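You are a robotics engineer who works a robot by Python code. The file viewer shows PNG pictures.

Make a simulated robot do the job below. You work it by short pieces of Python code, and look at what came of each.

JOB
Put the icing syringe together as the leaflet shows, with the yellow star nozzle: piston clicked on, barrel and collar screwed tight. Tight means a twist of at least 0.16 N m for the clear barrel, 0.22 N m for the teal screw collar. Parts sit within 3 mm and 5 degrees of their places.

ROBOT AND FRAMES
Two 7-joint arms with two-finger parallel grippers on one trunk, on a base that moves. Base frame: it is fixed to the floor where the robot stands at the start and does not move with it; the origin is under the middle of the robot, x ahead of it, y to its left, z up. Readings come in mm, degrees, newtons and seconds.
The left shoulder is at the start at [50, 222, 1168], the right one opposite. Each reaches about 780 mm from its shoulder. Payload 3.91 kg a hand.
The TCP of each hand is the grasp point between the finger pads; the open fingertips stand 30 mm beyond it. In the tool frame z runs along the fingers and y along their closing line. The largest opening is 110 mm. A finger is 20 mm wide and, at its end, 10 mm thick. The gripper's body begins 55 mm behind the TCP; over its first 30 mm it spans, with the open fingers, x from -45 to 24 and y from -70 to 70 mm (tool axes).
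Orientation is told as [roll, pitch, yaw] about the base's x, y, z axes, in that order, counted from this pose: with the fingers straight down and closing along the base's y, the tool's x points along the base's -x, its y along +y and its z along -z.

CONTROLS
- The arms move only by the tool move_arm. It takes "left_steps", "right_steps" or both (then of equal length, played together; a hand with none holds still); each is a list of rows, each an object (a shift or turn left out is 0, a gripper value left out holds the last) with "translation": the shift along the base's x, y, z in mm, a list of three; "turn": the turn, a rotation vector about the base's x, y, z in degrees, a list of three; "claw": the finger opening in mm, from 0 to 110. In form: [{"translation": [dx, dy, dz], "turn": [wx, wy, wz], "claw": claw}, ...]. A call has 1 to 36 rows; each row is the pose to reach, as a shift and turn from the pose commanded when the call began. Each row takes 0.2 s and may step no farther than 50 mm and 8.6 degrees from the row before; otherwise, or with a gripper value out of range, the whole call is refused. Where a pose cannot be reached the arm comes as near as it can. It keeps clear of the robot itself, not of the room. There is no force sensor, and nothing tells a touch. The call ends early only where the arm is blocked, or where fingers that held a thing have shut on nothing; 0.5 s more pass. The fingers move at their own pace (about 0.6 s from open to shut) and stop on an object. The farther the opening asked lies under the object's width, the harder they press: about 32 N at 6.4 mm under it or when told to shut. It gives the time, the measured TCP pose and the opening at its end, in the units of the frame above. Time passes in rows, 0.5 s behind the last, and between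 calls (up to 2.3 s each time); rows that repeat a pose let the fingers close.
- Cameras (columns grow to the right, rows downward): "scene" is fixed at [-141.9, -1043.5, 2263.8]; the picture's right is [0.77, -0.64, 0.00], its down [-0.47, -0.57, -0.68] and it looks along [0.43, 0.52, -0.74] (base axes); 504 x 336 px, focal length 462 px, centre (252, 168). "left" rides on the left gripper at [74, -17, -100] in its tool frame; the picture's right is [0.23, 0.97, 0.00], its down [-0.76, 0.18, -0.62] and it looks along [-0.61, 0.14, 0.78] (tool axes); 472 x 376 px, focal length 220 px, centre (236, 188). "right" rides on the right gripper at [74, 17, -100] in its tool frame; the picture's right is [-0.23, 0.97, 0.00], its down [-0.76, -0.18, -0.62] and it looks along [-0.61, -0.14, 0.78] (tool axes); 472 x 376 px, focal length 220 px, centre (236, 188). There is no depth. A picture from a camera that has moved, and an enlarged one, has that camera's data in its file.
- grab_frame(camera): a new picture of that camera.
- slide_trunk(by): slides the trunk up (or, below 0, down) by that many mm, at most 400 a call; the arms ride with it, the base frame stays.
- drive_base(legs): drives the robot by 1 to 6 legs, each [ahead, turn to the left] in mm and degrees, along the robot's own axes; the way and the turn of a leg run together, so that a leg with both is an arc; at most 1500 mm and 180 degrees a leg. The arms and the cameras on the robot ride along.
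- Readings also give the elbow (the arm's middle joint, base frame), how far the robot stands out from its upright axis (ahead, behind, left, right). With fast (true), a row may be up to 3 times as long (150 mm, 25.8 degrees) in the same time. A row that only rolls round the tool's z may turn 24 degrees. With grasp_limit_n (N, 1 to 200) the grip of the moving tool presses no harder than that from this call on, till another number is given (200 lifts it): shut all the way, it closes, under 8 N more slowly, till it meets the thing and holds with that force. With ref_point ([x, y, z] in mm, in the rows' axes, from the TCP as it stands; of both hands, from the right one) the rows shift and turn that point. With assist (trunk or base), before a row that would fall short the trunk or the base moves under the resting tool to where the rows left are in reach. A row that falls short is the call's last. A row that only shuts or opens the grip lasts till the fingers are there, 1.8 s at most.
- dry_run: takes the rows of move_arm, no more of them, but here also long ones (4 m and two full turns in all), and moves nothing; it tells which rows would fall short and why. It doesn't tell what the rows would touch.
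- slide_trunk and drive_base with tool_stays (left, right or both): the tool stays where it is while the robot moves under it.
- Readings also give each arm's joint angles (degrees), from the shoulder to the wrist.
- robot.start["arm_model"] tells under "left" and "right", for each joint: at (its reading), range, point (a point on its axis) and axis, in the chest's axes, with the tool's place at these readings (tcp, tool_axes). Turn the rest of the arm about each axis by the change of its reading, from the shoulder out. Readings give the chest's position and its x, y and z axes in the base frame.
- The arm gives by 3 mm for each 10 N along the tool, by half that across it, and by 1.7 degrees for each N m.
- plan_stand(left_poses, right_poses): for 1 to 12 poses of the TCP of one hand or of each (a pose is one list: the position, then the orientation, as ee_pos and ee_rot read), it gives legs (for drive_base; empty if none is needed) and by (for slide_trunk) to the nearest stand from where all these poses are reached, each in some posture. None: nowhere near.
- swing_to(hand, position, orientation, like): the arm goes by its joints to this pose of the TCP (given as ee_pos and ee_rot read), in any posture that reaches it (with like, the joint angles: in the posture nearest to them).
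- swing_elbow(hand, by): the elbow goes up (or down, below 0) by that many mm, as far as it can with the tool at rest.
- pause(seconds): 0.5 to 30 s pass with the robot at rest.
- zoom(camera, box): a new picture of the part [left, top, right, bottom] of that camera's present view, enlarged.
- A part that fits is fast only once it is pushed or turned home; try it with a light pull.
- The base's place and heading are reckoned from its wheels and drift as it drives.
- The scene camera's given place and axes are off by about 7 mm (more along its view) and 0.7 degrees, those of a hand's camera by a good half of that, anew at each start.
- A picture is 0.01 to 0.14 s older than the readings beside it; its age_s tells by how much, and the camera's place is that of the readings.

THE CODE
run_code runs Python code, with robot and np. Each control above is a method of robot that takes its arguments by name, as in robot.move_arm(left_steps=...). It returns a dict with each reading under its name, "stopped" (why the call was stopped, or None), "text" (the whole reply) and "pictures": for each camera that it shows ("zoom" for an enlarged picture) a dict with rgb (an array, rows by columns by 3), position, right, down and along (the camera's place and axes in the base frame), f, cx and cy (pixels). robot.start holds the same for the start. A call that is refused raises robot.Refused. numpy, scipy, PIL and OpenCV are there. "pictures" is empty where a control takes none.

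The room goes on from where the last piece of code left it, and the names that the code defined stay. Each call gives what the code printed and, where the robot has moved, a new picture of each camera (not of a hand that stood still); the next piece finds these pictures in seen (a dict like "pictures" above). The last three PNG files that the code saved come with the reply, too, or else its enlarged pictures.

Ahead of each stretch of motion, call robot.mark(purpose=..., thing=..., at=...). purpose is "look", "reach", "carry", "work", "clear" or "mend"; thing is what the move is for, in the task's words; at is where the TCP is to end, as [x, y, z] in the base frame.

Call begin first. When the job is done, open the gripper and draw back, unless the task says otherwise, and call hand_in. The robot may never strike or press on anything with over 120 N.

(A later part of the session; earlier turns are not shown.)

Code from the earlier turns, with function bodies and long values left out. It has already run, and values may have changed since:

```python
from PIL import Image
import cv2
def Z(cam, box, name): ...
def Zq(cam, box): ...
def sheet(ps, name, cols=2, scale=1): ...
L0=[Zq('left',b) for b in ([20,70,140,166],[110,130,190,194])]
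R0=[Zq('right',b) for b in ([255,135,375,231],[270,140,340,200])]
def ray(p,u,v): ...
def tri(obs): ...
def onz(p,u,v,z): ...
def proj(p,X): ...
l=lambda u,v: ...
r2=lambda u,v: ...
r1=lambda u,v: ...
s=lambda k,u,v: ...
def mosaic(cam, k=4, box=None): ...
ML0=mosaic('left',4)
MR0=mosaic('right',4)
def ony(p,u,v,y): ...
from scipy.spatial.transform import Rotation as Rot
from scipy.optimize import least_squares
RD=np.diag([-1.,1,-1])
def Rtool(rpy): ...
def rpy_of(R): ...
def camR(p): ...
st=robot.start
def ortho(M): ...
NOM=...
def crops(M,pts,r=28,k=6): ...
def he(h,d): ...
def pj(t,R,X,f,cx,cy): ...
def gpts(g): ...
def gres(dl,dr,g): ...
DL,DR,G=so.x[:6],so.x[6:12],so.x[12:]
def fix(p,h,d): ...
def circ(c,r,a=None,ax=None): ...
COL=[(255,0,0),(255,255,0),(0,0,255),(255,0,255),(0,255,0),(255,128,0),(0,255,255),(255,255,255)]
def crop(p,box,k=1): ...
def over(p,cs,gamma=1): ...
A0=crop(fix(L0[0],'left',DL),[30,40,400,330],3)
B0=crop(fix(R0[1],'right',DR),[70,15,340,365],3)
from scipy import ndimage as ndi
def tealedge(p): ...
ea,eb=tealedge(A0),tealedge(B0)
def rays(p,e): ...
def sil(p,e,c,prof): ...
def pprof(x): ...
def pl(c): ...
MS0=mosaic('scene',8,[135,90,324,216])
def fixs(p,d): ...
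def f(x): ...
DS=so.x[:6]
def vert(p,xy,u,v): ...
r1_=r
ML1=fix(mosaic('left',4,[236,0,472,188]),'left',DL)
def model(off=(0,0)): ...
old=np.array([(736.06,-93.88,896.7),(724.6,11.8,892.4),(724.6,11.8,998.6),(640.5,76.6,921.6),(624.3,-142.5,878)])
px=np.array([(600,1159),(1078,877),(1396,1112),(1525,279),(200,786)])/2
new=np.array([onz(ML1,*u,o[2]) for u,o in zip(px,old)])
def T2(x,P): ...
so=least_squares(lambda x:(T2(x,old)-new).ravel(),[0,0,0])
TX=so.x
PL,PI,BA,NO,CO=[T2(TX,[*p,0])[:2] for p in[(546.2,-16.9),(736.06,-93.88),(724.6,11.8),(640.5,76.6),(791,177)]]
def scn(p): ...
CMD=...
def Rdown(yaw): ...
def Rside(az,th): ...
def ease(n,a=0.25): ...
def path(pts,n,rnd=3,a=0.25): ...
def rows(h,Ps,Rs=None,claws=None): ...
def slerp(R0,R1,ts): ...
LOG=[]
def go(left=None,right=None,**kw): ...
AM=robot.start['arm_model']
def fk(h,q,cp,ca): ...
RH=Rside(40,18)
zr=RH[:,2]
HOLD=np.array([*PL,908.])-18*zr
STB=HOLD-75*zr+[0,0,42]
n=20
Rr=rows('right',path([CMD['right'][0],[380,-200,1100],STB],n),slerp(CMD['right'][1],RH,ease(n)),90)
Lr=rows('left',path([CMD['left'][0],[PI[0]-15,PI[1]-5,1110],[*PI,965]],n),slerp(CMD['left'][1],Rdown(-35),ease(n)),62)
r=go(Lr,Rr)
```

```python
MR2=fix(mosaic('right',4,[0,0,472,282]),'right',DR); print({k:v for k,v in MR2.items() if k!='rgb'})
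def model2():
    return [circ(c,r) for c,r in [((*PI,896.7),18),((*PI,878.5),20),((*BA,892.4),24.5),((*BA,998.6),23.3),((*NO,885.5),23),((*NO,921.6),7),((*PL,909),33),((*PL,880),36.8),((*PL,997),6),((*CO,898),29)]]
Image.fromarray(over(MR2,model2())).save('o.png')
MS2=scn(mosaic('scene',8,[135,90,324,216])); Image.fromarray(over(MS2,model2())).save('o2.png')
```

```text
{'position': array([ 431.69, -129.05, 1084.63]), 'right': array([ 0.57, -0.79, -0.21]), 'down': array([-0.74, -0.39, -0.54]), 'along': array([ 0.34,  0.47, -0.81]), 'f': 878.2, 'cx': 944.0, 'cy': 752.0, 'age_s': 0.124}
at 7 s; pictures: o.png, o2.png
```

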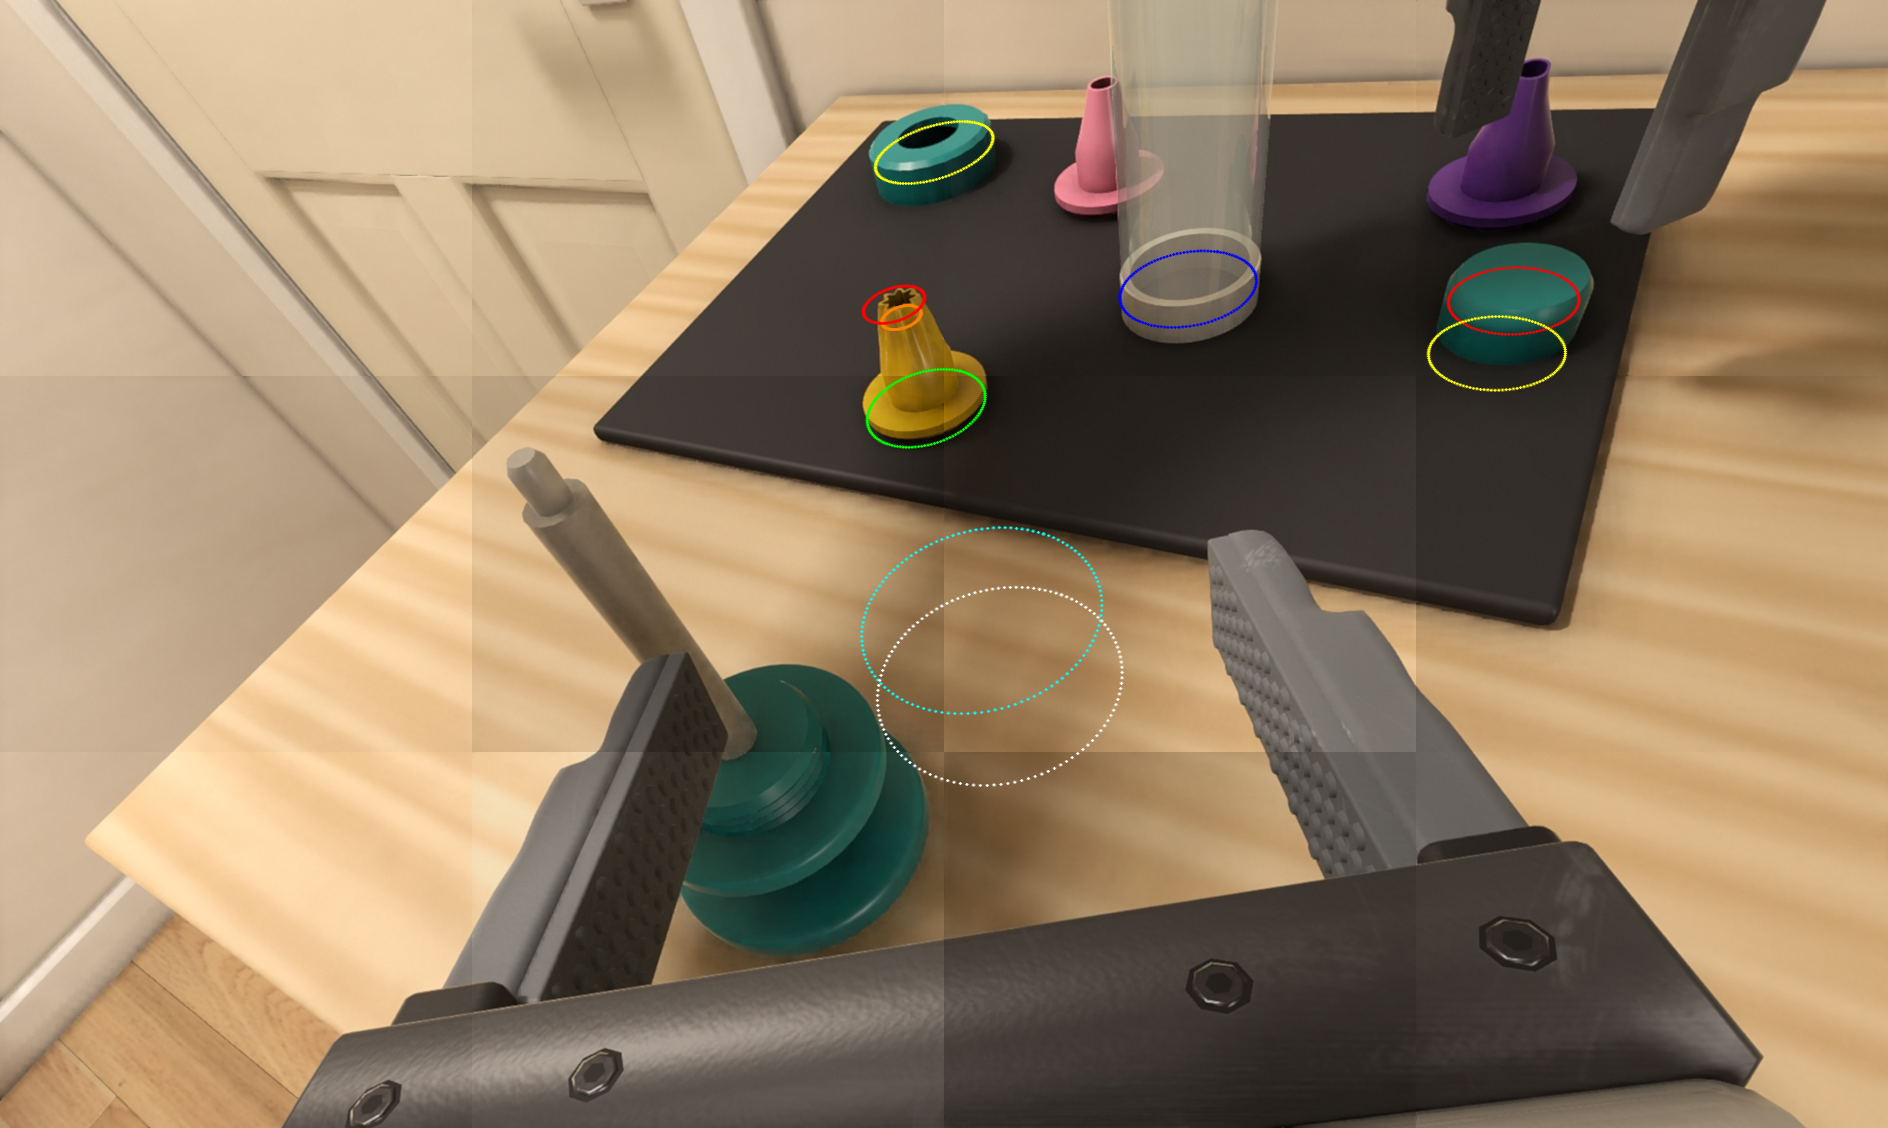

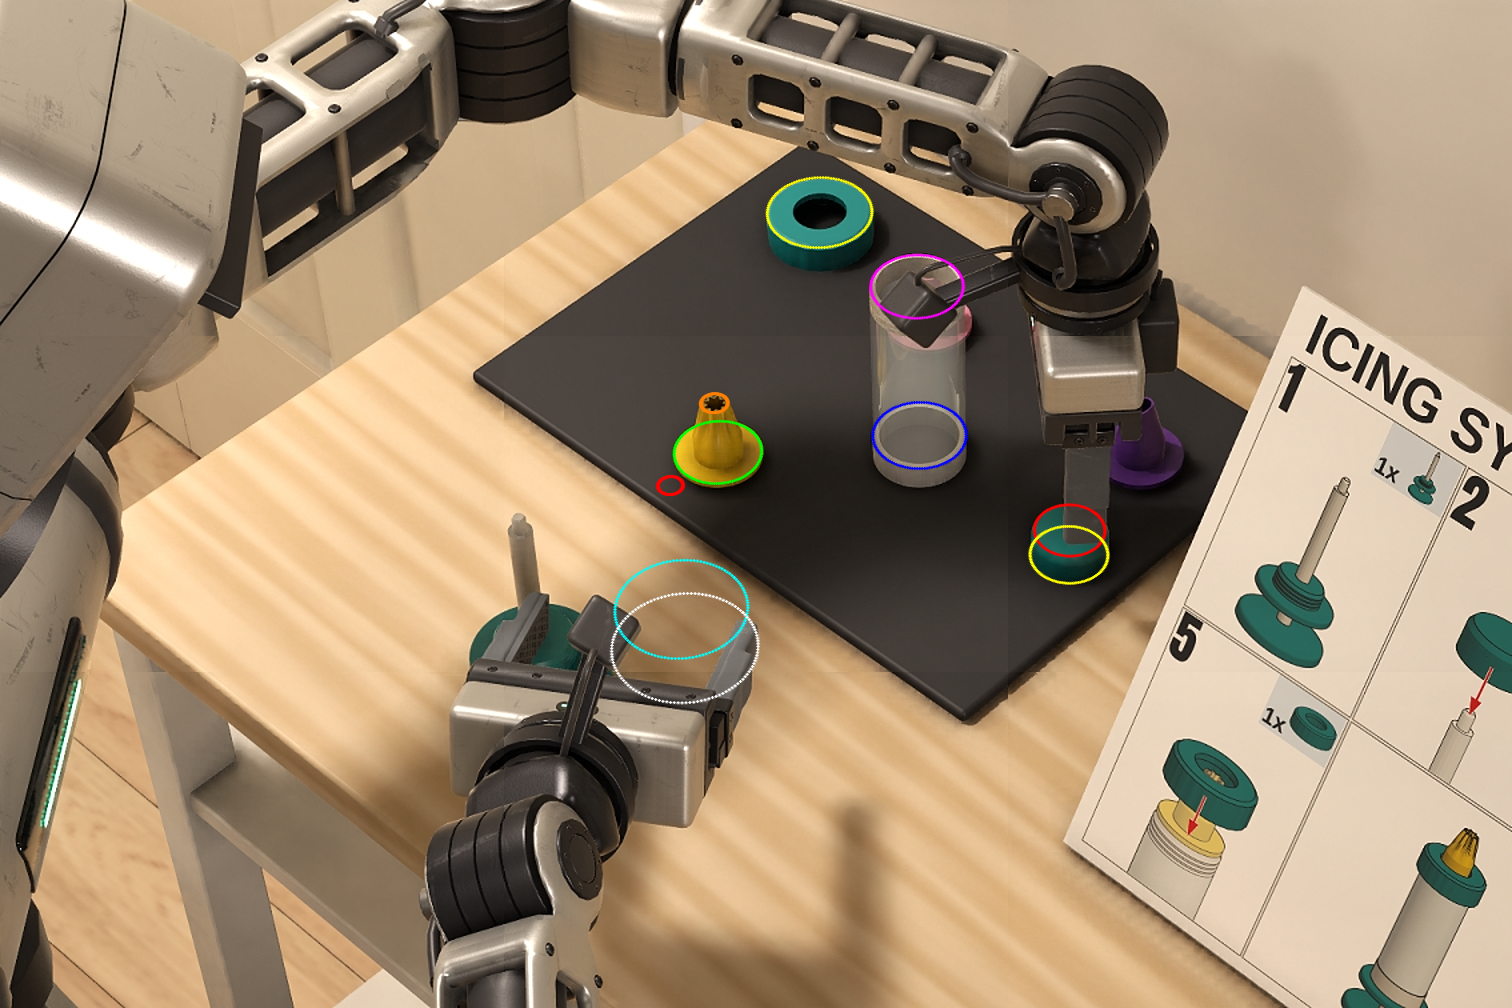

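```python
r2_=r
raw=mosaic('left',4,[0,0,472,282]);ML2=fix(raw,'left',DL)
def tool_of(p,h):
    Rt=camR(p)@NOM[h][1].T;return np.array(p['position'])-Rt@NOM[h][0],rpy_of(Rt)
for h in('left','right'):
    print(h,tool_of(seen[h],h),tool_of(r['pictures'][h],h) if h in r['pictures'] else None);a=fk(h,r[h+'_joint angles'],r['chest position'],r['chest axes']);print(a[0],rpy_of(a[1]))
print(tool_of(raw,'left'))
Image.fromarray(over(ML2,model2())).save('o.png')
print(onz(MS2,517,518,1006),onz(MR2,525,459,1006),tri([(MS2,517,518),(MR2,525,459)]))
```

```text
left (array([741.27, -85.33, 963.85]), array([ -0.11,   0.17, -35.1 ])) None
[739.13 -84.74 963.75] [ -0.04   0.23 -34.98]
right (array([476.69, -68.9 , 978.73]), array([   0.54,   72.29, -139.31])) None
[475.87 -67.98 978.91] [   0.56   72.16 -139.32]
(array([741.27, -85.33, 963.85]), array([ -0.11,   0.17, -35.1 ]))
[ 473.54   12.26 1006.  ] [ 478.83   15.91 1006.  ] (array([ 475.,   11., 1008.]), [2.3, 2.3])
at 7 s; pictures: o.png
```

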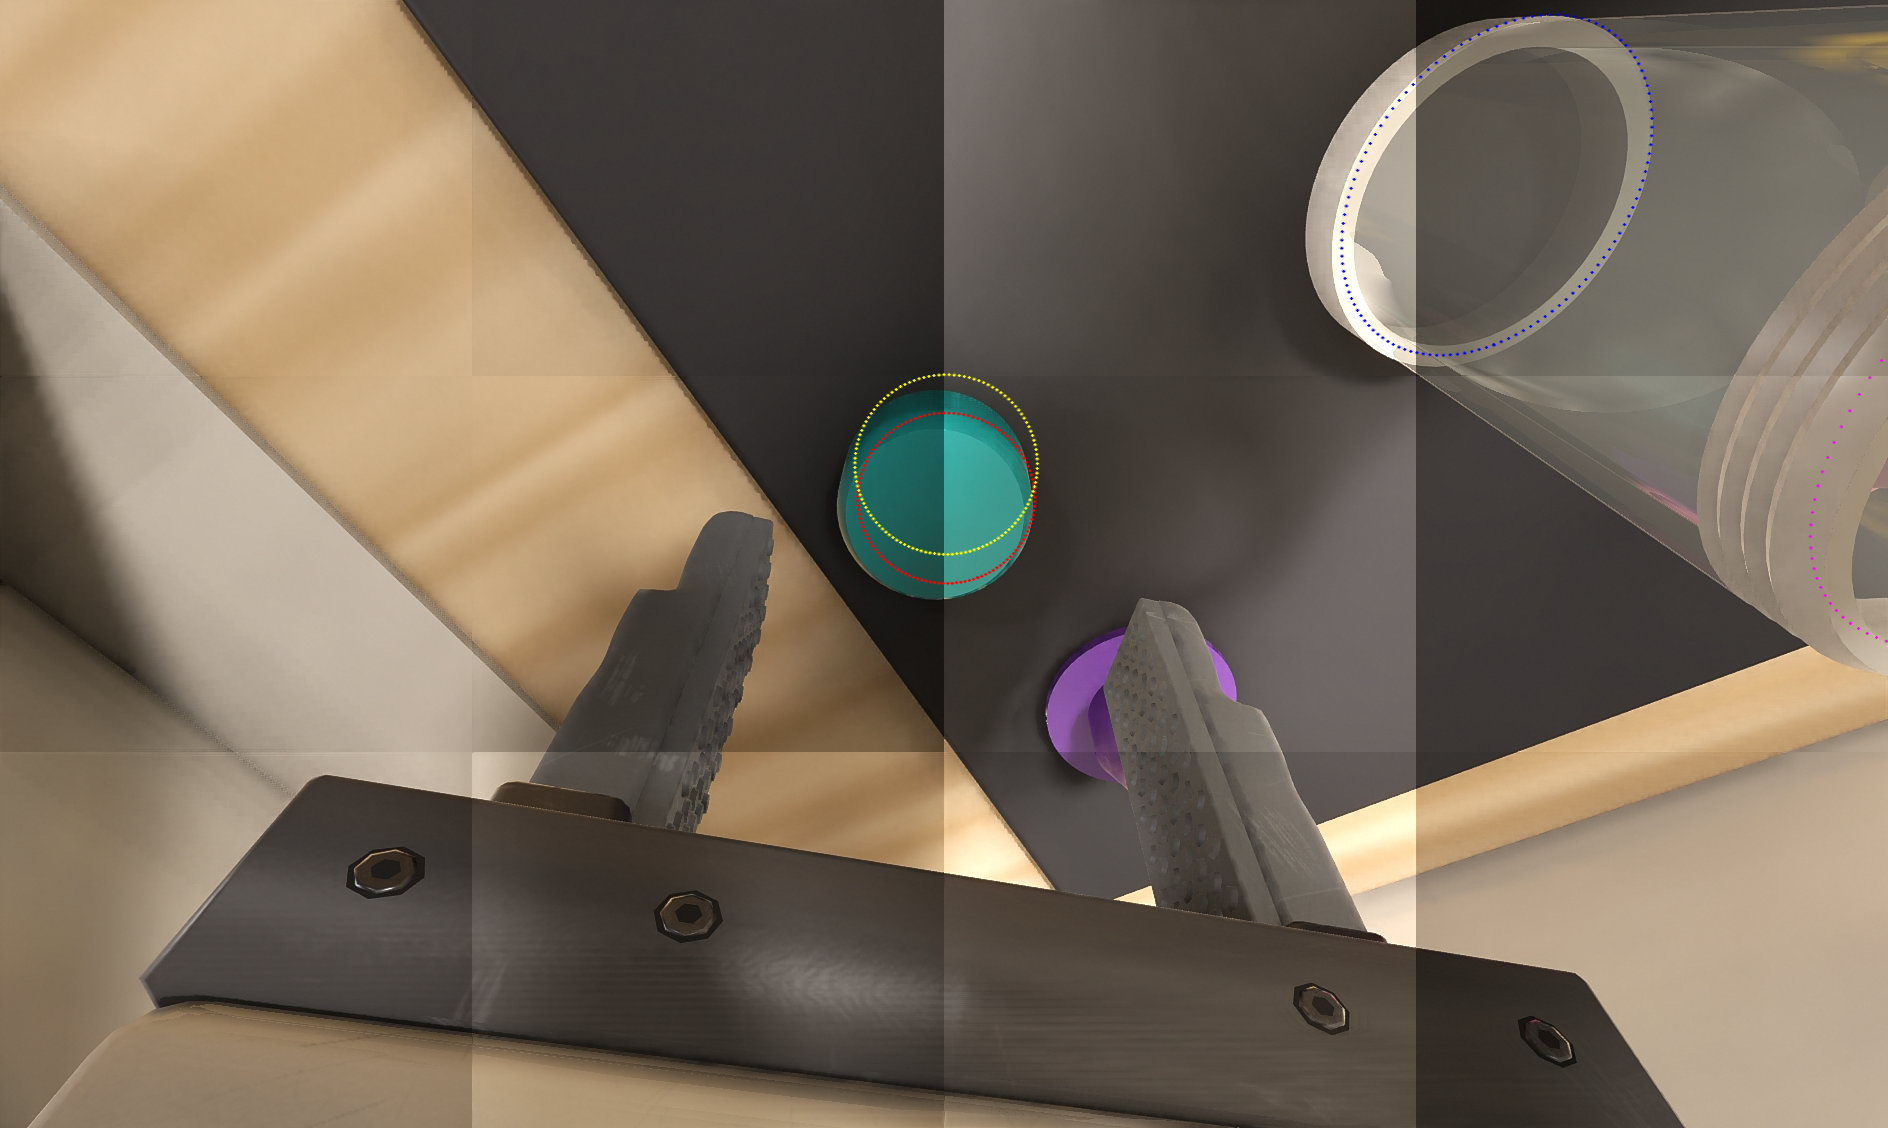

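```python
from scipy.optimize import minimize
def samp(im,uv): return np.stack([ndi.map_coordinates(im[...,k],[uv[...,1]-.5,uv[...,0]-.5],order=1,mode='nearest') for k in range(3)],-1)
def blur(p,s=1.0):
    key='_b%g'%s
    if key not in p or p[key].shape!=p['rgb'].shape: p[key]=cv2.GaussianBlur(np.sqrt(p['rgb'].astype(np.float32))*16,(0,0),s)
    return p[key]
def curve(p,c,r,a,ax=None):
    uv=proj(p,circ(c,r,a,ax));t=proj(p,circ(c,r,a+.5,ax))-uv;n=np.stack([t[:,1],-t[:,0]],1);n/=np.linalg.norm(n,axis=1)[:,None]
    n*=np.sign(np.sum(n*(uv-proj(p,c)),1))[:,None];return uv,n
def snap(p,c,r,a,w=2.5,ax=None,thr=1.5):
    uv,n=curve(p,c,r,a,ax);im=blur(p);ts=np.arange(-w,w+.01,.2);X=uv[:,None]+n[:,None]*ts[None,:,None]
    g=np.linalg.norm(samp(im,X+n[:,None]*.7)-samp(im,X-n[:,None]*.7),axis=-1);k=g.argmax(1);H,W=im.shape[:2]
    E=X[np.arange(len(k)),k];ok=(k>0)&(k<len(ts)-1)&(g.max(1)>thr)&(E[:,0]>3)&(E[:,1]>3)&(E[:,0]<W-3)&(E[:,1]<H-3)
    return E[ok]
def cres(p,E,c,r,ax=None):
    # signed distance (px) of edge points from the projected circle
    o,d=rays(p,E);c=np.array(c,float);n=np.array([0,0,1.]) if ax is None else np.array(ax,float)/np.linalg.norm(ax)
    def g(d): X=o+d*(((c-o)@n)/(d@n))[:,None];return np.linalg.norm(X-c,axis=1)-r
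    g0=g(d);gu=g(rays(p,E+[.5,0])[1])-g0;gv=g(rays(p,E+[0,.5])[1])-g0
    return g0/(2*np.hypot(gu,gv))
def trace(p,uv,z,r,a=None,ws=(5,3,2),freer=True):
    if a is None:a=np.arange(0,360,4.)
    c=onz(p,*uv,z) if len(uv)==2 else np.array(uv,float);r0=r
    for w in ws:
        E=snap(p,c,r,a,w)
        so=least_squares(lambda x:np.r_[cres(p,E,[x[0],x[1],z],x[2]),(x[2]-r0)*(1 if freer else 100)],[c[0],c[1],r],loss='cauchy',f_scale=0.7);c=np.array([*so.x[:2],z]);r=so.x[2]
    E=E[abs(cres(p,E,c,r))<1.2];return c,r,E
def showE(p,Es,size=300):
    E=np.vstack(Es);m=(E.max(0)+E.min(0))/2;h=(E.max(0)-E.min(0)).max()*.62+5;k=size/2/h
    A=np.array([[1/k,0,m[0]-h+.5/k-.5],[0,1/k,m[1]-h+.5/k-.5]]);c=cv2.warpAffine(p['rgb'],A,(size,size),flags=cv2.INTER_CUBIC|cv2.WARP_INVERSE_MAP)
    for i,e in enumerate(Es):
        for u,v in (e-(m-h))*k:cv2.circle(c,(int((u-.5)*16),int((v-.5)*16)),12,COL[i%8],-1,cv2.LINE_AA,4)
    return c
V=dict(L0=fix(ML0,'left',DL),R0=fix(MR0,'right',DR),S=scn(MS0),L1=ML1,L2=ML2,R2=MR2)
def mv(p):
    q=dict(p);R=Rot.from_euler('z',TX[2],degrees=True).as_matrix();q['position']=T2(TX,q['position'])
    for k in('right','down','along'):q[k]=R@q[k]
    return q
V['L0']=mv(V['L0']);V['R0']=mv(V['R0'])
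items=[('pis',896.7,18,dict(S=(1070,529),R0=(1109,888),L1=(300,579.5),L2=(935,514),R2=(1520,276))),
('bin',892.4,21,dict(S=(919.5,434),R0=(1256,853),L1=(539,438.5),L2=(1486,203),R2=(1190,265))),
('btop',998.6,21,dict(S=(918,285),L1=(697,556))),
('nfl',885.5,23,dict(S=(718,452),L1=(693,128),R2=(925,389))),
('chole',898.5,14.5,dict(S=(820,211),R2=(929,134)))]
ED=[];ims=[]
for n,z,rad,obs in items:
    for v,uv in obs.items():
        c,rr_,E=trace(V[v],uv,z,rad,ws=(3,2,1.5) if v!='L2' else (6,3,2));print(n,v,c,round(rr_,2),len(E));ED.append((n,v,E));ims.append(showE(V[v],[E]))
sheet(ims,'o.png',5)
```

```text
pis S [737.66 -84.65 896.7 ] 17.97 83
pis R0 [734.87 -84.84 896.7 ] 20.36 64
pis L1 [738.26 -85.39 896.7 ] 18.07 79
pis L2 [739.82 -87.92 896.7 ] 18.41 76
pis R2 [751.23 -82.86 896.7 ] 18.79 74
bin S [724.64  21.19 892.4 ] 21.01 90
bin R0 [725.69  20.75 892.4 ] 20.91 90
bin L1 [724.81  20.78 892.4 ] 21.23 90
bin L2 [725.61  20.29 892.4 ] 21.74 90
bin R2 [738.09  27.08 892.4 ] 22.05 90
btop S [726.12  22.42 998.6 ] 21.98 73
btop L1 [726.54  21.15 998.6 ] 21.33 90
nfl S [640.19  84.99 885.5 ] 23.43 72
nfl L1 [639.32  85.08 885.5 ] 23.7 77
nfl R2 [648.4   92.14 885.5 ] 24.59 73
chole S [789.39 187.24 898.5 ] 14.8 89
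chole R2 [804.65 201.86 898.5 ] 15.21 90
at 7 s; pictures: o.png
```

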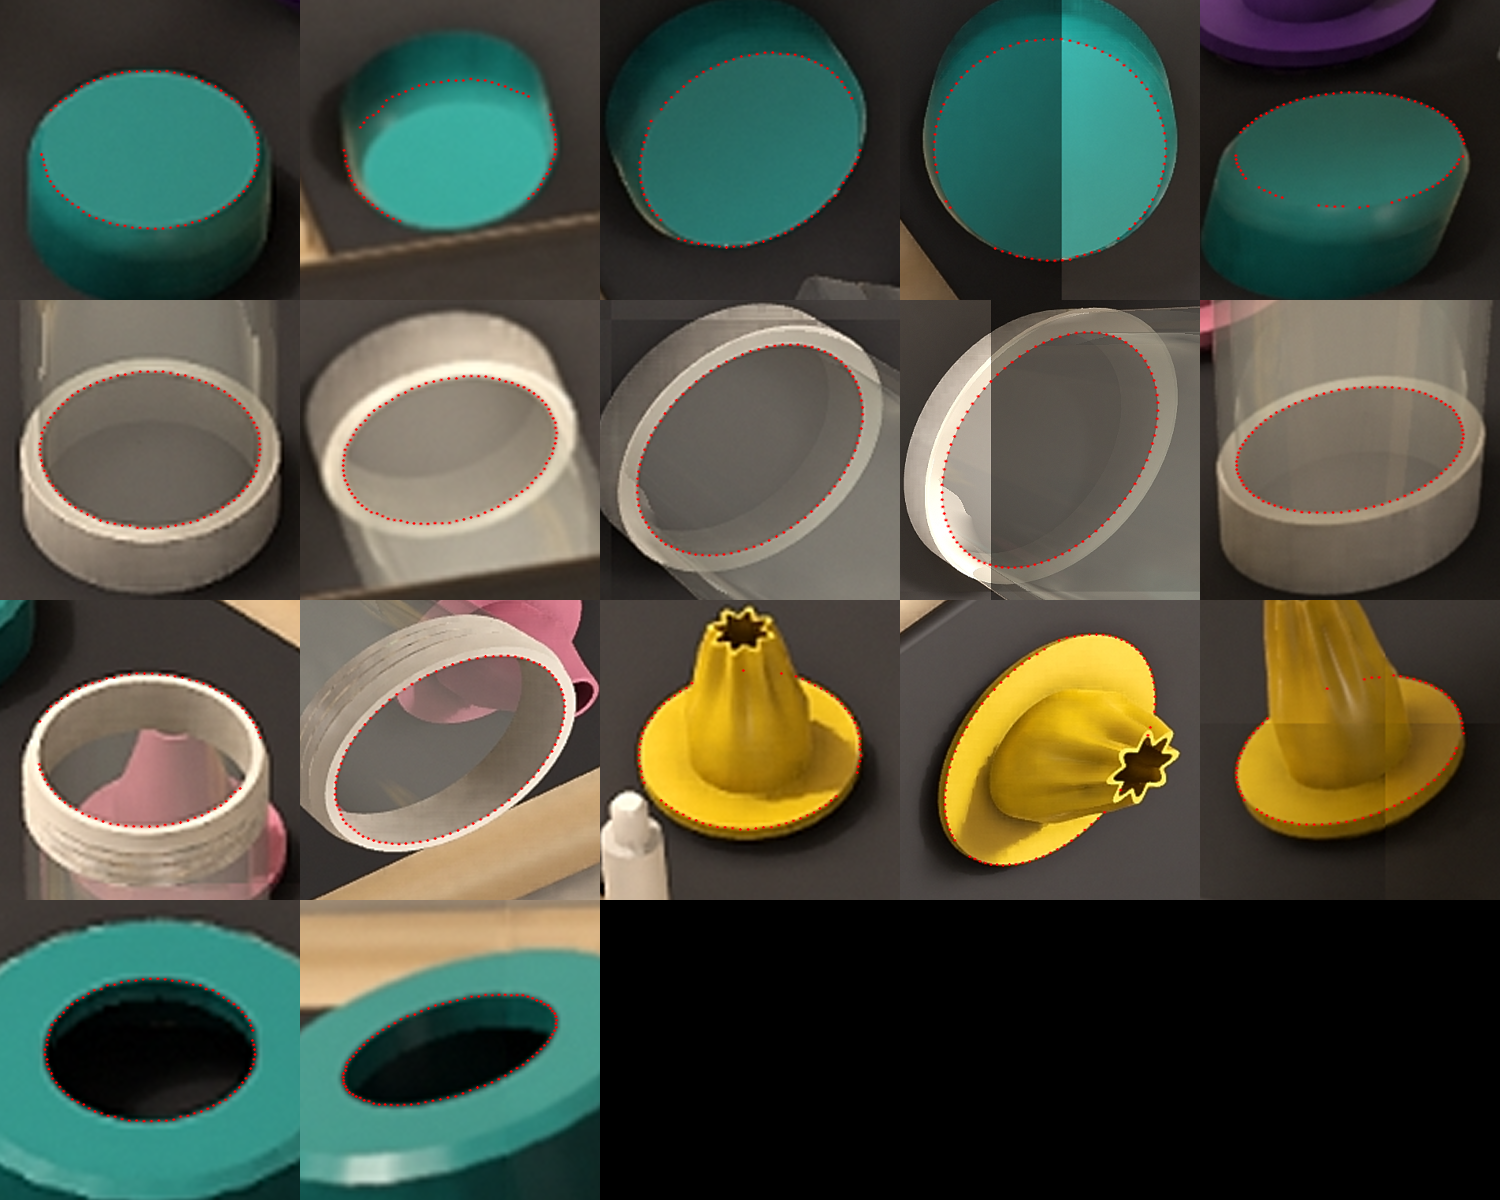

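```python
ED=[e for e in ED if (e[0],e[1]) not in(('pis','R0'),('btop','S'))]
PT=[('mFR',dict(L0=(96,545),R0=(1014,772),S=(964,715),L1=(100,393),R2=(1555,613)),4),
('mFL',dict(L0=(866,607),R0=(1597,608),S=(474,374),R2=(595,429)),3),('mBL',dict(S=(807,141),R2=(884,120)),3),
('tFL',dict(L0=(1090,16),R0=(1798,103),S=(59,556),R2=(85,841)),4),('tBL',dict(S=(790,67),R2=(838,96)),3),
('tip0',dict(S=(670,473),L0=proj(V['L0'],ray(mv(fix(L0[0],'left',DL)),110/1.7,498/1.7)[1]*300+V['L0']['position']),R0=proj(V['R0'],ray(mv(fix(R0[1],'right',DR)),1293/1.7-472,1212/1.7-376)[1]*300+V['R0']['position'])),1),
('rb0',dict(S=(679,591),L0=proj(V['L0'],T2(TX,[546.21,-16.87,922.4])),R0=proj(V['R0'],T2(TX,[546.09,-16.87,922.4]))),1),
('tip2',dict(S=(517,518),R2=(525,459)),1),('ntop',dict(S=(715,403),L1=(762.5,139.5),R2=(899,298)),1),('btop',dict(S=(917.5,286)),1),('pis',dict(R0=(1108,889)),1.5)]
def padj(p,d):
    q=dict(p);R=Rot.from_rotvec(np.radians(d[3:6])).as_matrix();q['position']=np.array(p['position'])+d[:3]
    for k in('right','down','along'):q[k]=R@np.array(p[k])
    return q
def solve(X0,fun,**kw):
    ks=list(X0);ix=np.cumsum([0]+[len(X0[k]) for k in ks]);un=lambda x:{k:x[ix[i]:ix[i+1]] for i,k in enumerate(ks)}
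    so=least_squares(lambda x:fun(un(x)),np.concatenate([np.array(X0[k],float) for k in ks]),**kw)
    sd=un(np.sqrt(np.diag(np.linalg.pinv(so.jac.T@so.jac))));X=un(so.x)
    for k in ks:print(k,X[k],'+-',sd[k])
    print('cost',so.cost,len(so.fun));return X
X0={v:np.zeros(6) for v in V};X0['sh']=np.zeros(2)
X0.update(pis=[*PI,897,18],bin=[*BA,892,21],btop=[*BA,998,21],nfl=[*NO,885,23],chole=[*CO,898,14.5],mFR=[626,-134,878],mFL=[574,221,878],mBL=[830,250,878],tFL=[337,255,873],tBL=[871,320,873],tip0=[*PL,1006],rb0=[*PL,922],tip2=[475,12,1006],ntop=[*NO,921])
def fun(X):
    W={v:padj(V[v],X[v]) for v in V};o=[]
    for n,v,E in ED:o.append(cres(W[v],E[::3],X[n][:3],X[n][3])/1.5)
    for n,obs,sg in PT:
        for v,uv in obs.items():o.append((proj(W[v],X[n][:3])-uv)/sg)
    for v in V:
        d=X[v].copy()
        if v in('L0','R0'):d[:2]-=X['sh']
        o.append(d/([8,8,8,.5,.5,.5] if v=='S' else [1.5,1.5,1.5,.3,.3,.3]))
    for a,b in(('bin','btop'),('nfl','ntop'),('tip0','rb0')):o.append((X[a][:2]-X[b][:2])/.1)
    o.append(np.array([X['tip0'][2]-X['tip2'][2],X['mFR'][2]-X['mFL'][2],X['mBL'][2]-X['mFL'][2],X['tBL'][2]-X['tFL'][2]])/.1)
    return np.concatenate(o)
XB=solve(X0,fun)
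```

```text
L0 [ 1.6  -2.32  0.85 -0.02 -0.16 -0.01] +- [1.95 2.28 1.15 0.19 0.2  0.2 ]
R0 [ 1.36 -1.05 -0.03 -0.15 -0.22  0.05] +- [2.   2.08 1.24 0.17 0.13 0.19]
S [10.03 -5.68 -2.6   0.08 -0.01  0.36] +- [4.57 4.64 5.35 0.13 0.13 0.14]
L1 [-0.09 -0.01  0.49 -0.16 -0.28 -0.09] +- [1.11 1.09 1.01 0.11 0.15 0.17]
L2 [ 0.17  0.41 -0.27 -0.08 -0.04 -0.11] +- [1.14 1.08 1.   0.21 0.24 0.2 ]
R2 [-0.44 -0.2  -0.95 -0.29  0.25 -0.25] +- [1.04 1.05 0.91 0.13 0.11 0.15]
sh [ 1.48 -1.68] +- [2.09 2.27]
pis [738.15 -87.07 901.24  17.93] +- [1.29 1.08 1.34 0.09]
bin [724.26  17.82 897.77  21.01] +- [1.32 1.17 1.39 0.1 ]
btop [ 724.29   17.8  1004.08   20.99] +- [1.32 1.17 1.11 0.14]
nfl [640.02  81.69 890.04  23.47] +- [1.26 1.31 1.53 0.12]
chole [788.75 184.98 902.4   14.63] +- [1.74 1.77 1.65 0.15]
mFR [ 627.23 -135.34  882.15] +- [1.57 1.23 1.86]
mFL [577.43 218.69 882.16] +- [1.62 2.05 1.86]
mBL [834.76 255.69 882.16] +- [2.78 2.97 1.86]
tFL [340.02 251.3  874.54] +- [1.6  2.16 2.14]
tBL [872.5  322.77 874.54] +- [3.13 3.47 2.14]
tip0 [ 548.91  -11.76 1006.64] +- [1.14 1.24 1.14]
rb0 [548.89 -11.78 924.36] +- [1.14 1.24 1.46]
tip2 [ 477.08   10.55 1006.63] +- [1.09 1.5  1.14]
ntop [640.03  81.67 925.59] +- [1.26 1.31 1.42]
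cost 27.098624636434444 527
at 7 s; pictures: none, as the robot has not moved
```

```python
def toolpose(p,h,d):
    t,R=he(h,d);Rt=camR(p)@R.T;return np.array(p['position'])-Rt@t,Rt
def camat(p,h,d,T):
    t,R=he(h,d);q=dict(p);q['position']=T[0]+T[1]@t;q['right'],q['down'],q['along']=(T[1]@R).T;return q
HN={'L':'left','R':'right'}
TP={v:toolpose(V[v],HN[v[0]],DL if v[0]=='L' else DR) for v in V if v!='S'}
for v,rd in(('L1',r1_),('L2',r2_),('R2',r2_)):TP[v]=((TP[v][0]+np.array(rd[HN[v[0]]+'_ee_pos']))/2,TP[v][1])
for v in('L0','R0'):TP[v]=((TP[v][0]+T2(TX,st[HN[v[0]]+'_ee_pos']))/2,TP[v][1])
X0=dict(XB);X0.update(dl=DL,dr=DR,g=G)
def views(X):
    W={'S':padj(V['S'],X['S'])}
    for v,T in TP.items():W[v]=camat(V[v],HN[v[0]],X['d'+v[0].lower()],(T[0]+X[v][:3],Rot.from_rotvec(X[v][3:],degrees=True).as_matrix()@T[1]))
    return W
def fun(X):
    W=views(X);o=[gres(X['dl'],X['dr'],X['g'])]
    for n,v,E in ED:o.append(cres(W[v],E[::3],X[n][:3],X[n][3])/1.2)
    for n,obs,sg in PT:
        for v,uv in obs.items():o.append((proj(W[v],X[n][:3])-uv)/sg)
    for v in V:
        d=X[v].copy()
        if v in('L0','R0'):d[:2]-=X['sh']
        o.append(d/([8,8,8,.5,.5,.5] if v=='S' else [1,1,1,.12,.12,.2]))
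    for a,b in(('bin','btop'),('nfl','ntop'),('tip0','rb0')):o.append((X[a][:2]-X[b][:2])/.1)
    o.append(np.array([X['tip0'][2]-X['tip2'][2],X['mFR'][2]-X['mFL'][2],X['mBL'][2]-X['mFL'][2],X['tBL'][2]-X['tFL'][2]])/.1)
    return np.concatenate(o)
XC=solve(X0,fun);W=views(XC)
for v in TP:print(v,TP[v][0]+XC[v][:3],rpy_of(Rot.from_rotvec(XC[v][3:],degrees=True).as_matrix()@TP[v][1]))
```

```text
L0 [ 1.85 -1.54  0.25  0.   -0.    0.03] +- [1.27 1.45 0.8  0.11 0.11 0.15]
R0 [ 1.69 -1.37 -0.14 -0.06  0.01  0.01] +- [1.41 1.3  0.84 0.1  0.1  0.15]
S [10.84 -4.46 -3.69  0.1  -0.01  0.39] +- [4.04 3.94 4.65 0.11 0.11 0.11]
L1 [ 0.55  0.19  0.44  0.02 -0.07 -0.06] +- [0.69 0.69 0.69 0.09 0.1  0.12]
L2 [-0.18  0.41  0.28  0.01  0.02 -0.07] +- [0.74 0.68 0.65 0.11 0.11 0.14]
R2 [-0.54 -0.53 -0.77 -0.04  0.03 -0.2 ] +- [0.71 0.74 0.64 0.09 0.1  0.12]
sh [ 1.77 -1.45] +- [1.43 1.45]
pis [737.42 -86.28 902.45  17.92] +- [0.95 0.66 1.15 0.07]
bin [723.4   18.35 899.12  20.96] +- [0.98 0.76 1.18 0.08]
btop [ 723.41   18.33 1005.24   20.95] +- [0.98 0.76 1.01 0.11]
nfl [639.23  81.97 891.53  23.42] +- [0.92 0.92 1.26 0.1 ]
chole [787.7  185.26 903.83  14.61] +- [1.37 1.32 1.35 0.12]
mFR [ 626.66 -134.51  883.48] +- [1.34 0.93 1.62]
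mFL [576.88 219.03 883.48] +- [1.36 1.67 1.62]
mBL [833.79 256.13 883.49] +- [2.46 2.61 1.62]
tFL [339.8  251.36 876.06] +- [1.25 1.74 1.86]
tBL [871.28 322.97 876.06] +- [2.75 3.04 1.86]
tip0 [ 548.32  -11.21 1007.57] +- [0.87 0.89 1.06]
rb0 [548.3  -11.21 925.48] +- [0.87 0.89 1.28]
tip2 [ 476.92   11.13 1007.56] +- [0.84 1.21 1.06]
ntop [639.25  81.95 926.99] +- [0.93 0.93 1.2 ]
dl [ 0.53 -0.64 -4.12 -0.42 -0.33  0.23] +- [0.43 0.21 0.7  0.09 0.07 0.03]
dr [ 5.41  0.26 -2.05  0.04  0.14  0.17] +- [0.45 0.2  0.7  0.08 0.07 0.04]
g [ 22.93 -62.59  24.77  45.2    9.55  -9.62  29.9   54.92  22.26  54.4  -72.39  24.48   6.35 -86.22] +- [0.38 0.59 0.19 0.33 0.16 0.17 0.38 0.26 0.34 0.36 0.59 0.47 0.07 0.64]
cost 40.63639128554001 586
L0 [ 432.38  225.49 1156.3 ] [-0.04 -0.01  0.72]
R0 [ 323.85 -116.87 1235.96] [-0.07  0.01  0.71]
L1 [ 575.07 -152.55 1156.93] [  0.04   0.05 -40.75]
L2 [740.86 -84.51 964.2 ] [ -0.11   0.18 -35.18]
R2 [476.26 -68.98 977.69] [   0.58   72.23 -139.47]
at 7 s; pictures: none, as the robot has not moved
```

```python
DL,DR,G=XC['dl'],XC['dr'],XC['g']
def scn2(p): return padj(scn(p),XC['S'])
PI,BA,NO,CO,PL=XC['pis'][:2],XC['bin'][:2],XC['nfl'][:2],XC['chole'][:2],XC['tip2'][:2]
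CMD['left'][0]=np.array([740.86,-84.51,964.2]);CMD['right'][0]=np.array([476.26,-68.98,977.69])
def line(h,to,n,claw=None,R=None,via=(),a=0.25):
    return rows(h,path([CMD[h][0],*via,to],n,a=a),None if R is None else slerp(CMD[h][1],R,ease(n,a)),claw)
robot.mark(purpose='reach',thing='piston',at=[*map(float,PI),917.5])
s_=line('left',[*PI,917.5],5)
r=go(s_+[dict(s_[-1],claw=0)])
```

```text
left cmd [737.42 -86.28 917.5 ] [  0.   0. -35.] read [735.3, -87.3, 919.5] [0.0, 0.0, -35.0] grip 38.2 [86.1, 54.9, -95.6, 74.8, -89.8, 80.8, -154.3]
right cmd [476.26 -68.98 977.69] [  -0.   72. -140.] read [476.5, -68.0, 978.0] [0.7, 72.1, -139.2] grip 90.1 [52.4, 7.4, -83.9, 109.3, -152.4, 33.3, 27.6]
stopped None chest [101.1, -39.1, 1168.5] t 9.3
at 9 s; pictures: scene, left
```

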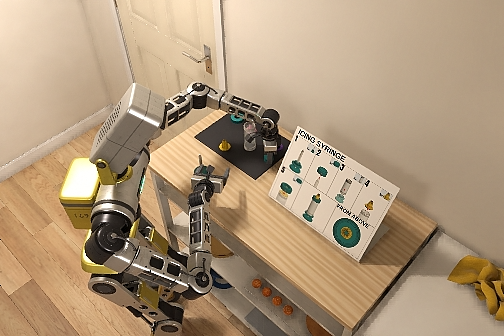

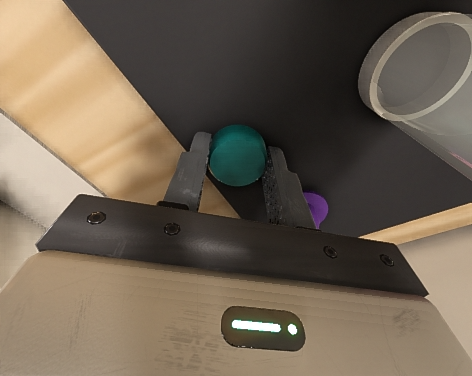

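```python
def Dh(h): return DL if h=='left' else DR
def intool(p,h):
    # camera in an upright hand frame: origin TCP, x = -tool x, y = tool y, z up
    return camat(p,h,Dh(h),(np.zeros(3),RD))
def wz(h,box): return fix(Zq(h,box),h,Dh(h))
def poses(r,h):
    p=Zq(h,[0,0,100,80]);a=fk(h,r[h+'_joint angles'],[101.4,-39.1,1168.5],r['chest axes']);t=tool_of(p,h)
    print(h,'cmd',CMD[h][0],'read',r[h+'_ee_pos'],'cam',t[0],t[1],'fk',a[0],rpy_of(a[1]))
poses(r,'left')
z=Zq('left',[180,105,298,199]);zt=intool(z,'left')
c,rad,E=trace(zt,(234,225),-16,17.92,ws=(8,4,2));print(c,rad)
def fit3(p,E,c,r,ax=None):
    so=least_squares(lambda x:cres(p,E,x,r,ax),c,loss='cauchy',f_scale=.7);return so.x
c3=fit3(zt,E,c,17.92);print(c3)
zb=wz('left',[340,10,472,115]);cb,rb,Eb=trace(zb,XC['bin'][:3],XC['bin'][2],20.96,ws=(14,6,2));print(fit3(zb,Eb,cb,20.96)-XC['bin'][:3])
sheet([over(crop(zt,[0,0,472,376],2),[circ(c3,17.92),circ(c3-[0,0,18],20.3)],.7),showE(zb,[Eb],752)],'o.png')
```

```text
left cmd [737.42 -86.28 917.5 ] read [735.3, -87.3, 919.5] cam [735.8  -88.66 916.56] [ -0.02  -0.05 -35.06] fk [733.84 -88.59 918.86] [ -0.1   -0.11 -35.06]
[ -0.56   0.56 -16.  ] 18.653517980628365
[ -3.55  -0.18 -11.21]
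[ 0.06 -1.37 -1.62]
at 9 s; pictures: o.png
```

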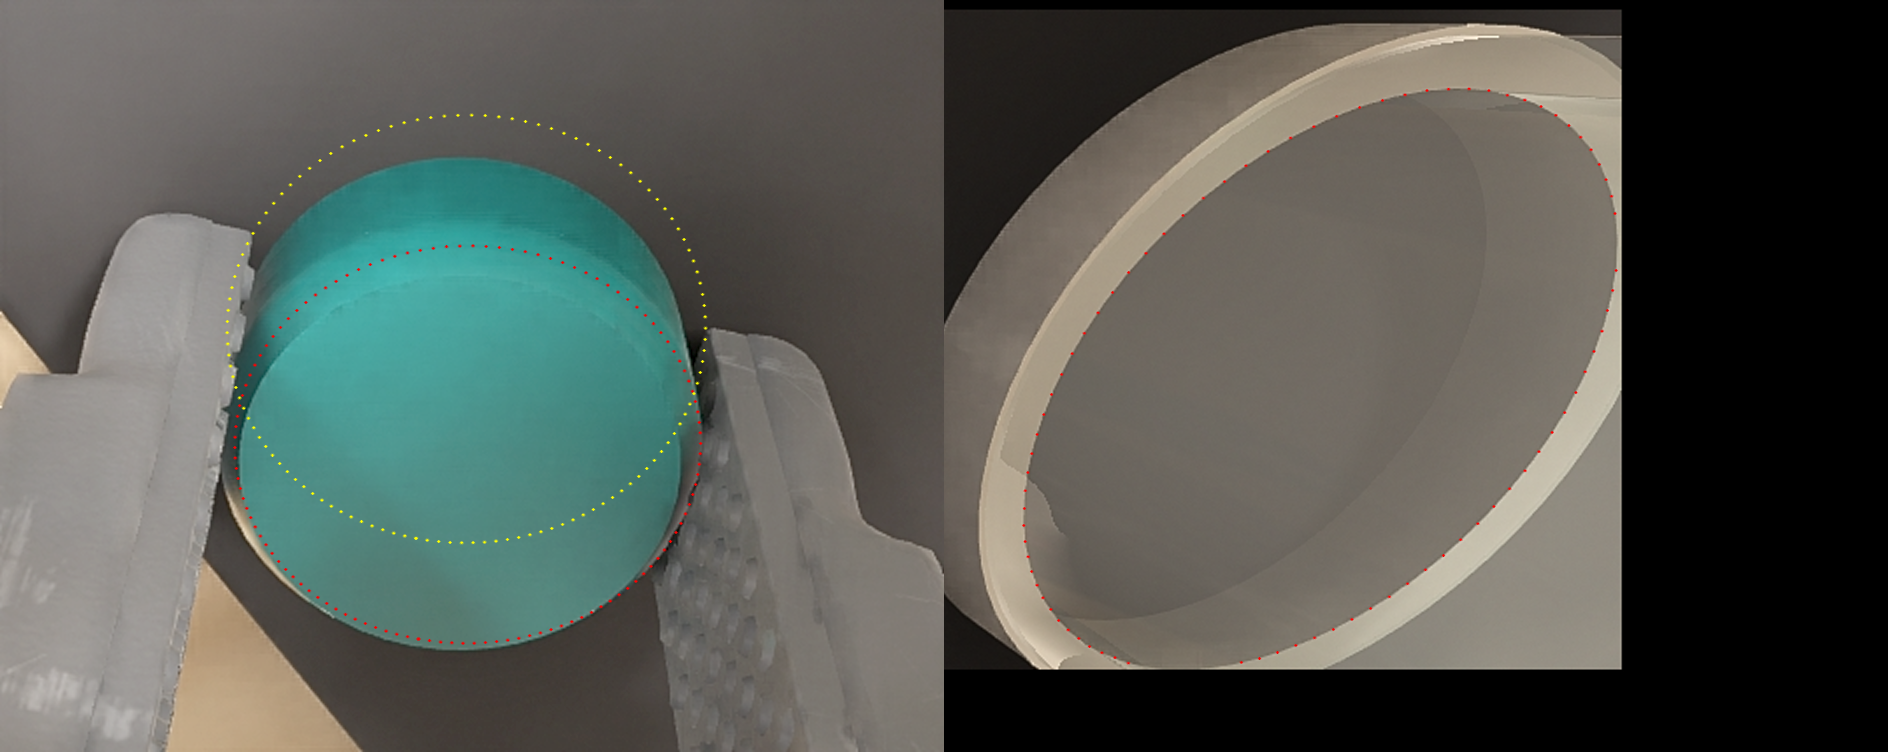

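```python
c,rad,E=trace(zt,(230,235.5),-15.8,17.92,ws=(4,3,2),freer=False);c3=fit3(zt,E,c,17.92);print(c,c3,len(E))
E=snap(zt,c3,17.92,np.arange(0,360,3.),2);c3=fit3(zt,E,c3,17.92);print(c3,len(E))
PinH=c3
Image.fromarray(over(crop(zt,[0,0,472,376],2),[circ(c3,17.92),circ(c3-[0,0,18],20.3),circ(c3-[0,0,4],20.3)],.7)).save('o.png')
pr=fix(robot.grab_frame(camera='right')['pictures']['right'],'right',DR)
for az in (40,45,50):
    RH=Rside(az,18); zr=RH[:,2];HOLD=np.array([*PL,911.])-18*zr; STB=HOLD-75*zr+[0,0,42]
    print(az,HOLD,STB,proj(camat(pr,'right',DR,(STB,RH)),[[*PL,1007],[*PL,1030]]),proj(camat(pr,'right',DR,(HOLD,RH)),[[*PL,1007],[*PL,925]]))
print(proj(pr,[[*PL,1007],[*PL,1030]]),pr['position'])
n=16
print(robot.dry_run(left_steps=line('left',[*PL,1075],n,R=Rdown(-40),via=[[735,-88,1060],[600,-60,1110]])+rows('left',[np.array([*PL,1025])],[Rdown(-40)]))['text'])
```

```text
[  0.99   0.26 -15.8 ] [  1.46   0.37 -16.55] 77
[  1.45   0.37 -16.55] 105
40 [463.8    0.12 916.56] [409.16 -45.73 981.74] [[220.72  68.53]
 [210.86  33.33]] [[169.79 -19.02]
 [232.54 157.36]]
45 [464.81  -0.98 916.56] [414.37 -51.42 981.74] [[220.72  68.53]
 [210.86  33.33]] [[169.79 -19.02]
 [232.54 157.36]]
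50 [465.91  -1.99 916.56] [420.06 -56.63 981.74] [[220.72  68.53]
 [210.86  33.33]] [[169.79 -19.02]
 [232.54 157.36]]
[[132.71 116.28]
 [108.75  84.08]] [ 431.42 -128.98 1085.28]
left hand would fall short: row 17 (row 17: joint 4 at its end (1 is at the shoulder); short by 26.0 mm and 0.0 degrees; the last pose is in reach with the trunk moved by -50.0 mm; with assist the robot looks for a place from which the rows are in reach)
at 9 s; pictures: scene, o.png
```

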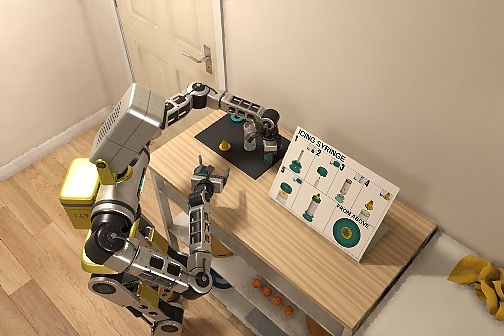

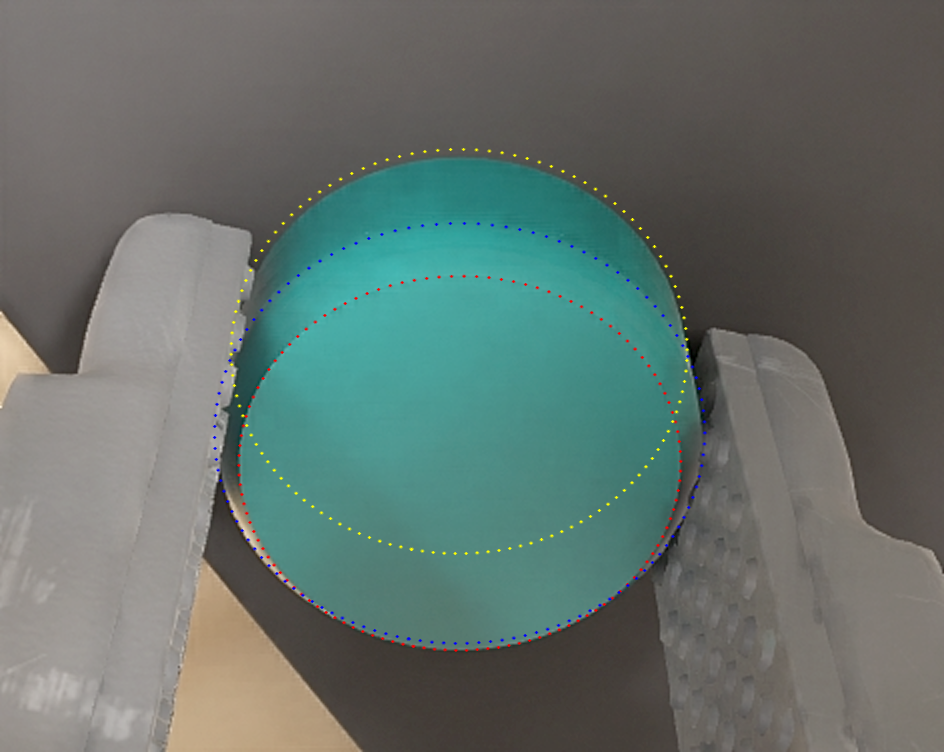

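```python
def withcam(p,q):
    o=dict(p)
    for k in('position','right','down','along'):o[k]=q[k]
    return o
A1,B1=withcam(A0,W['L0']),withcam(B0,W['R0'])
f=lambda x:np.r_[sil(A1,ea,x[:2],pprof(x[4:])),sil(B1,eb,x[2:4],pprof(x[4:])),(x[:2]-x[2:4])*1]
so=least_squares(f,[548,-11,548,-11,36,877,883,33,905,910],loss='cauchy',f_scale=0.3);print(so.x);x=so.x
def plm(c,dz=0): return [circ([*c,z+dz],r) for z,r in [(x[5],x[4]),(x[6],x[4]),(x[8],x[7]),(x[9],x[7]),(925.5,18.5),(925.5,6),(999,6),(1007.6,2.6)]]
PX=x.copy()
zz=withcam(Zq('right',[100,105,277,246]),W['R2'])
Image.fromarray(over(crop(zz,[0,0,472,376],3),plm(PL),.8)).save('o.png')
```

```text
[548.53 -11.25 548.1  -11.35  36.67 877.72 883.48  32.75 902.73 912.28]
at 9 s; pictures: o.png
```

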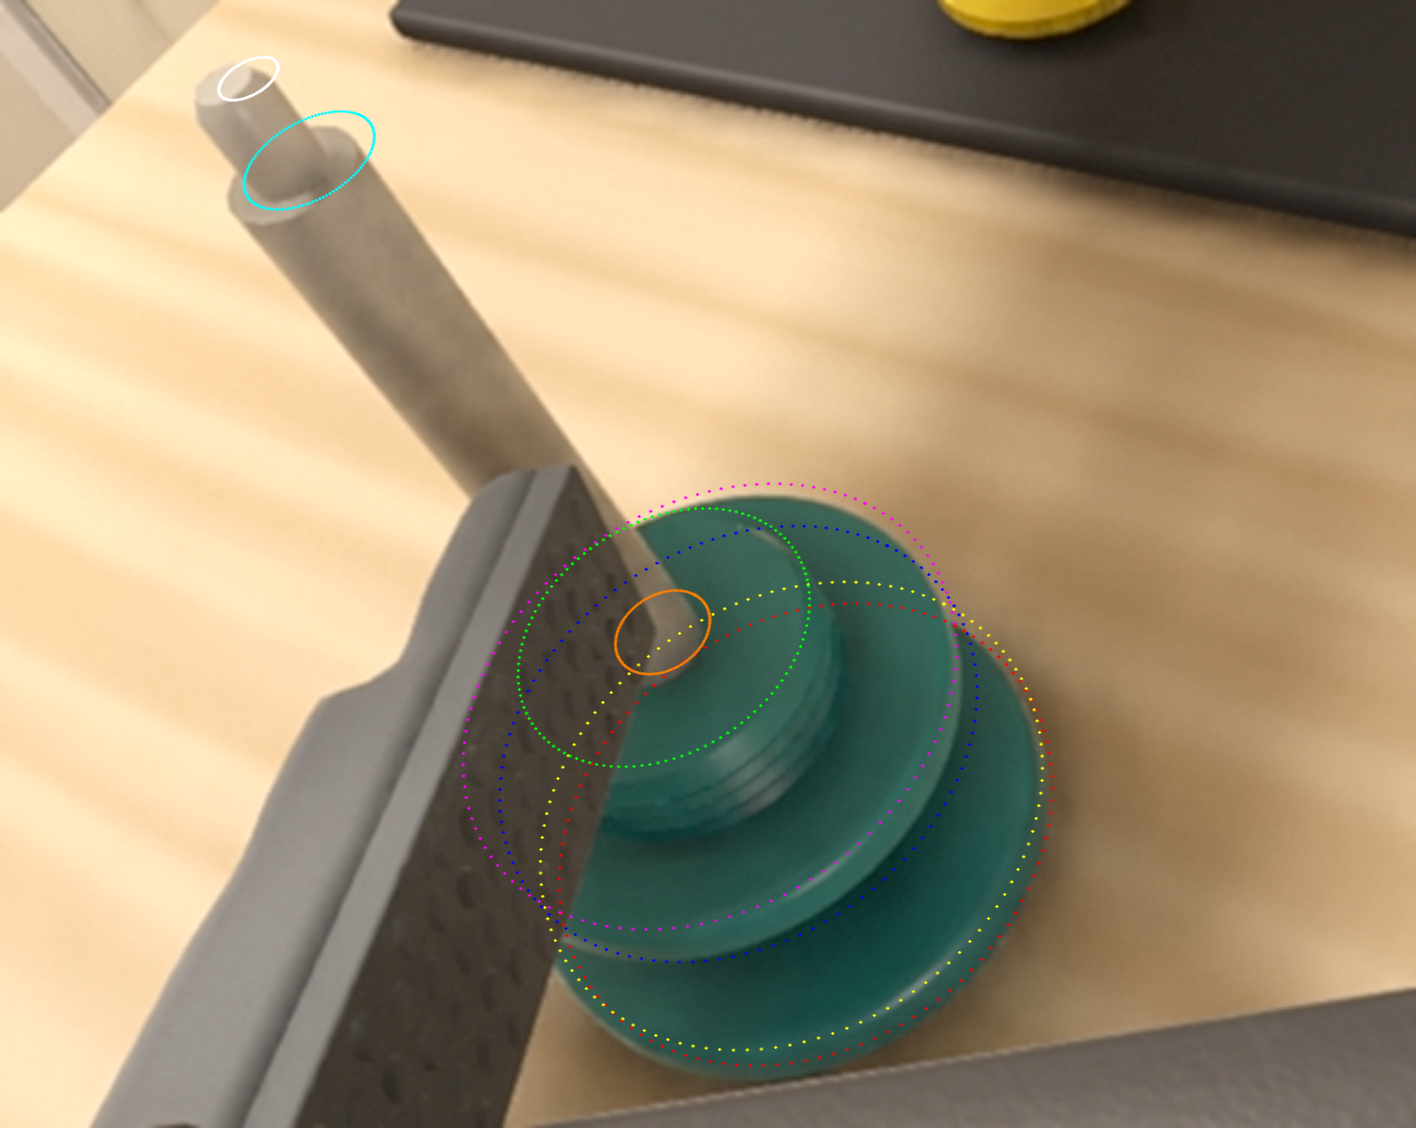

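```python
PL=np.array([475.8,11.2]);PT2=np.array([560.,-40])
RH=Rside(66,18);zr=RH[:,2];HOLD=np.array([*PL,909.5])-17*zr
n=12
Ps=path([CMD['right'][0],HOLD-85*zr+[0,0,18],HOLD-50*zr+[0,0,3],HOLD],n);Rs=slerp(CMD['right'][1],RH,np.r_[ease(7),np.ones(n-7)])
def fing(w): return np.array([(x,s*(w/2+y),z) for x in(-10,10) for s in(-1,1) for y in(0,12) for z in np.linspace(-55,30,18)])
for p,R in zip(Ps,Rs):
    F=fing(90)@R.T+p;d=np.hypot(*(F[:,:2]-PL).T);print(p,round(d.min(),1),round(F[:,2].min(),1))
Rr=rows('right',Ps,Rs,90)
print(robot.dry_run(right_steps=Rr+rows('right',[np.array([*PT2,909.5])-17*zr],[RH]))['text'])
print(robot.dry_run(left_steps=line('left',[*PT2,1075],12,R=Rdown(-40),via=[[735,-88,1060],[640,-65,1100]])+rows('left',[np.array([*PT2,1020]),np.array([*PT2,1160])],[Rdown(-40)]*2))['text'])
```

```text
[472.62 -69.75 975.99] 24.9 957.2
[465.16 -71.33 972.5 ] 35.7 953.7
[453.95 -73.4  966.91] 48.5 948.1
[443.73 -73.15 959.32] 60.6 940.5
[441.8  -65.84 949.41] 62.9 930.6
[445.68 -56.45 941.49] 60.0 922.7
[450.16 -46.4  934.73] 54.9 916.0
[454.85 -35.85 928.96] 49.2 910.2
[459.69 -24.99 923.92] 45.7 905.1
[464.49 -14.2  919.27] 45.0 900.5
[467.67  -7.05 916.23] 45.0 897.5
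[469.22  -3.57 914.75] 45.0 896.0
every row is in reach
every row is in reach
at 9 s; pictures: scene
```

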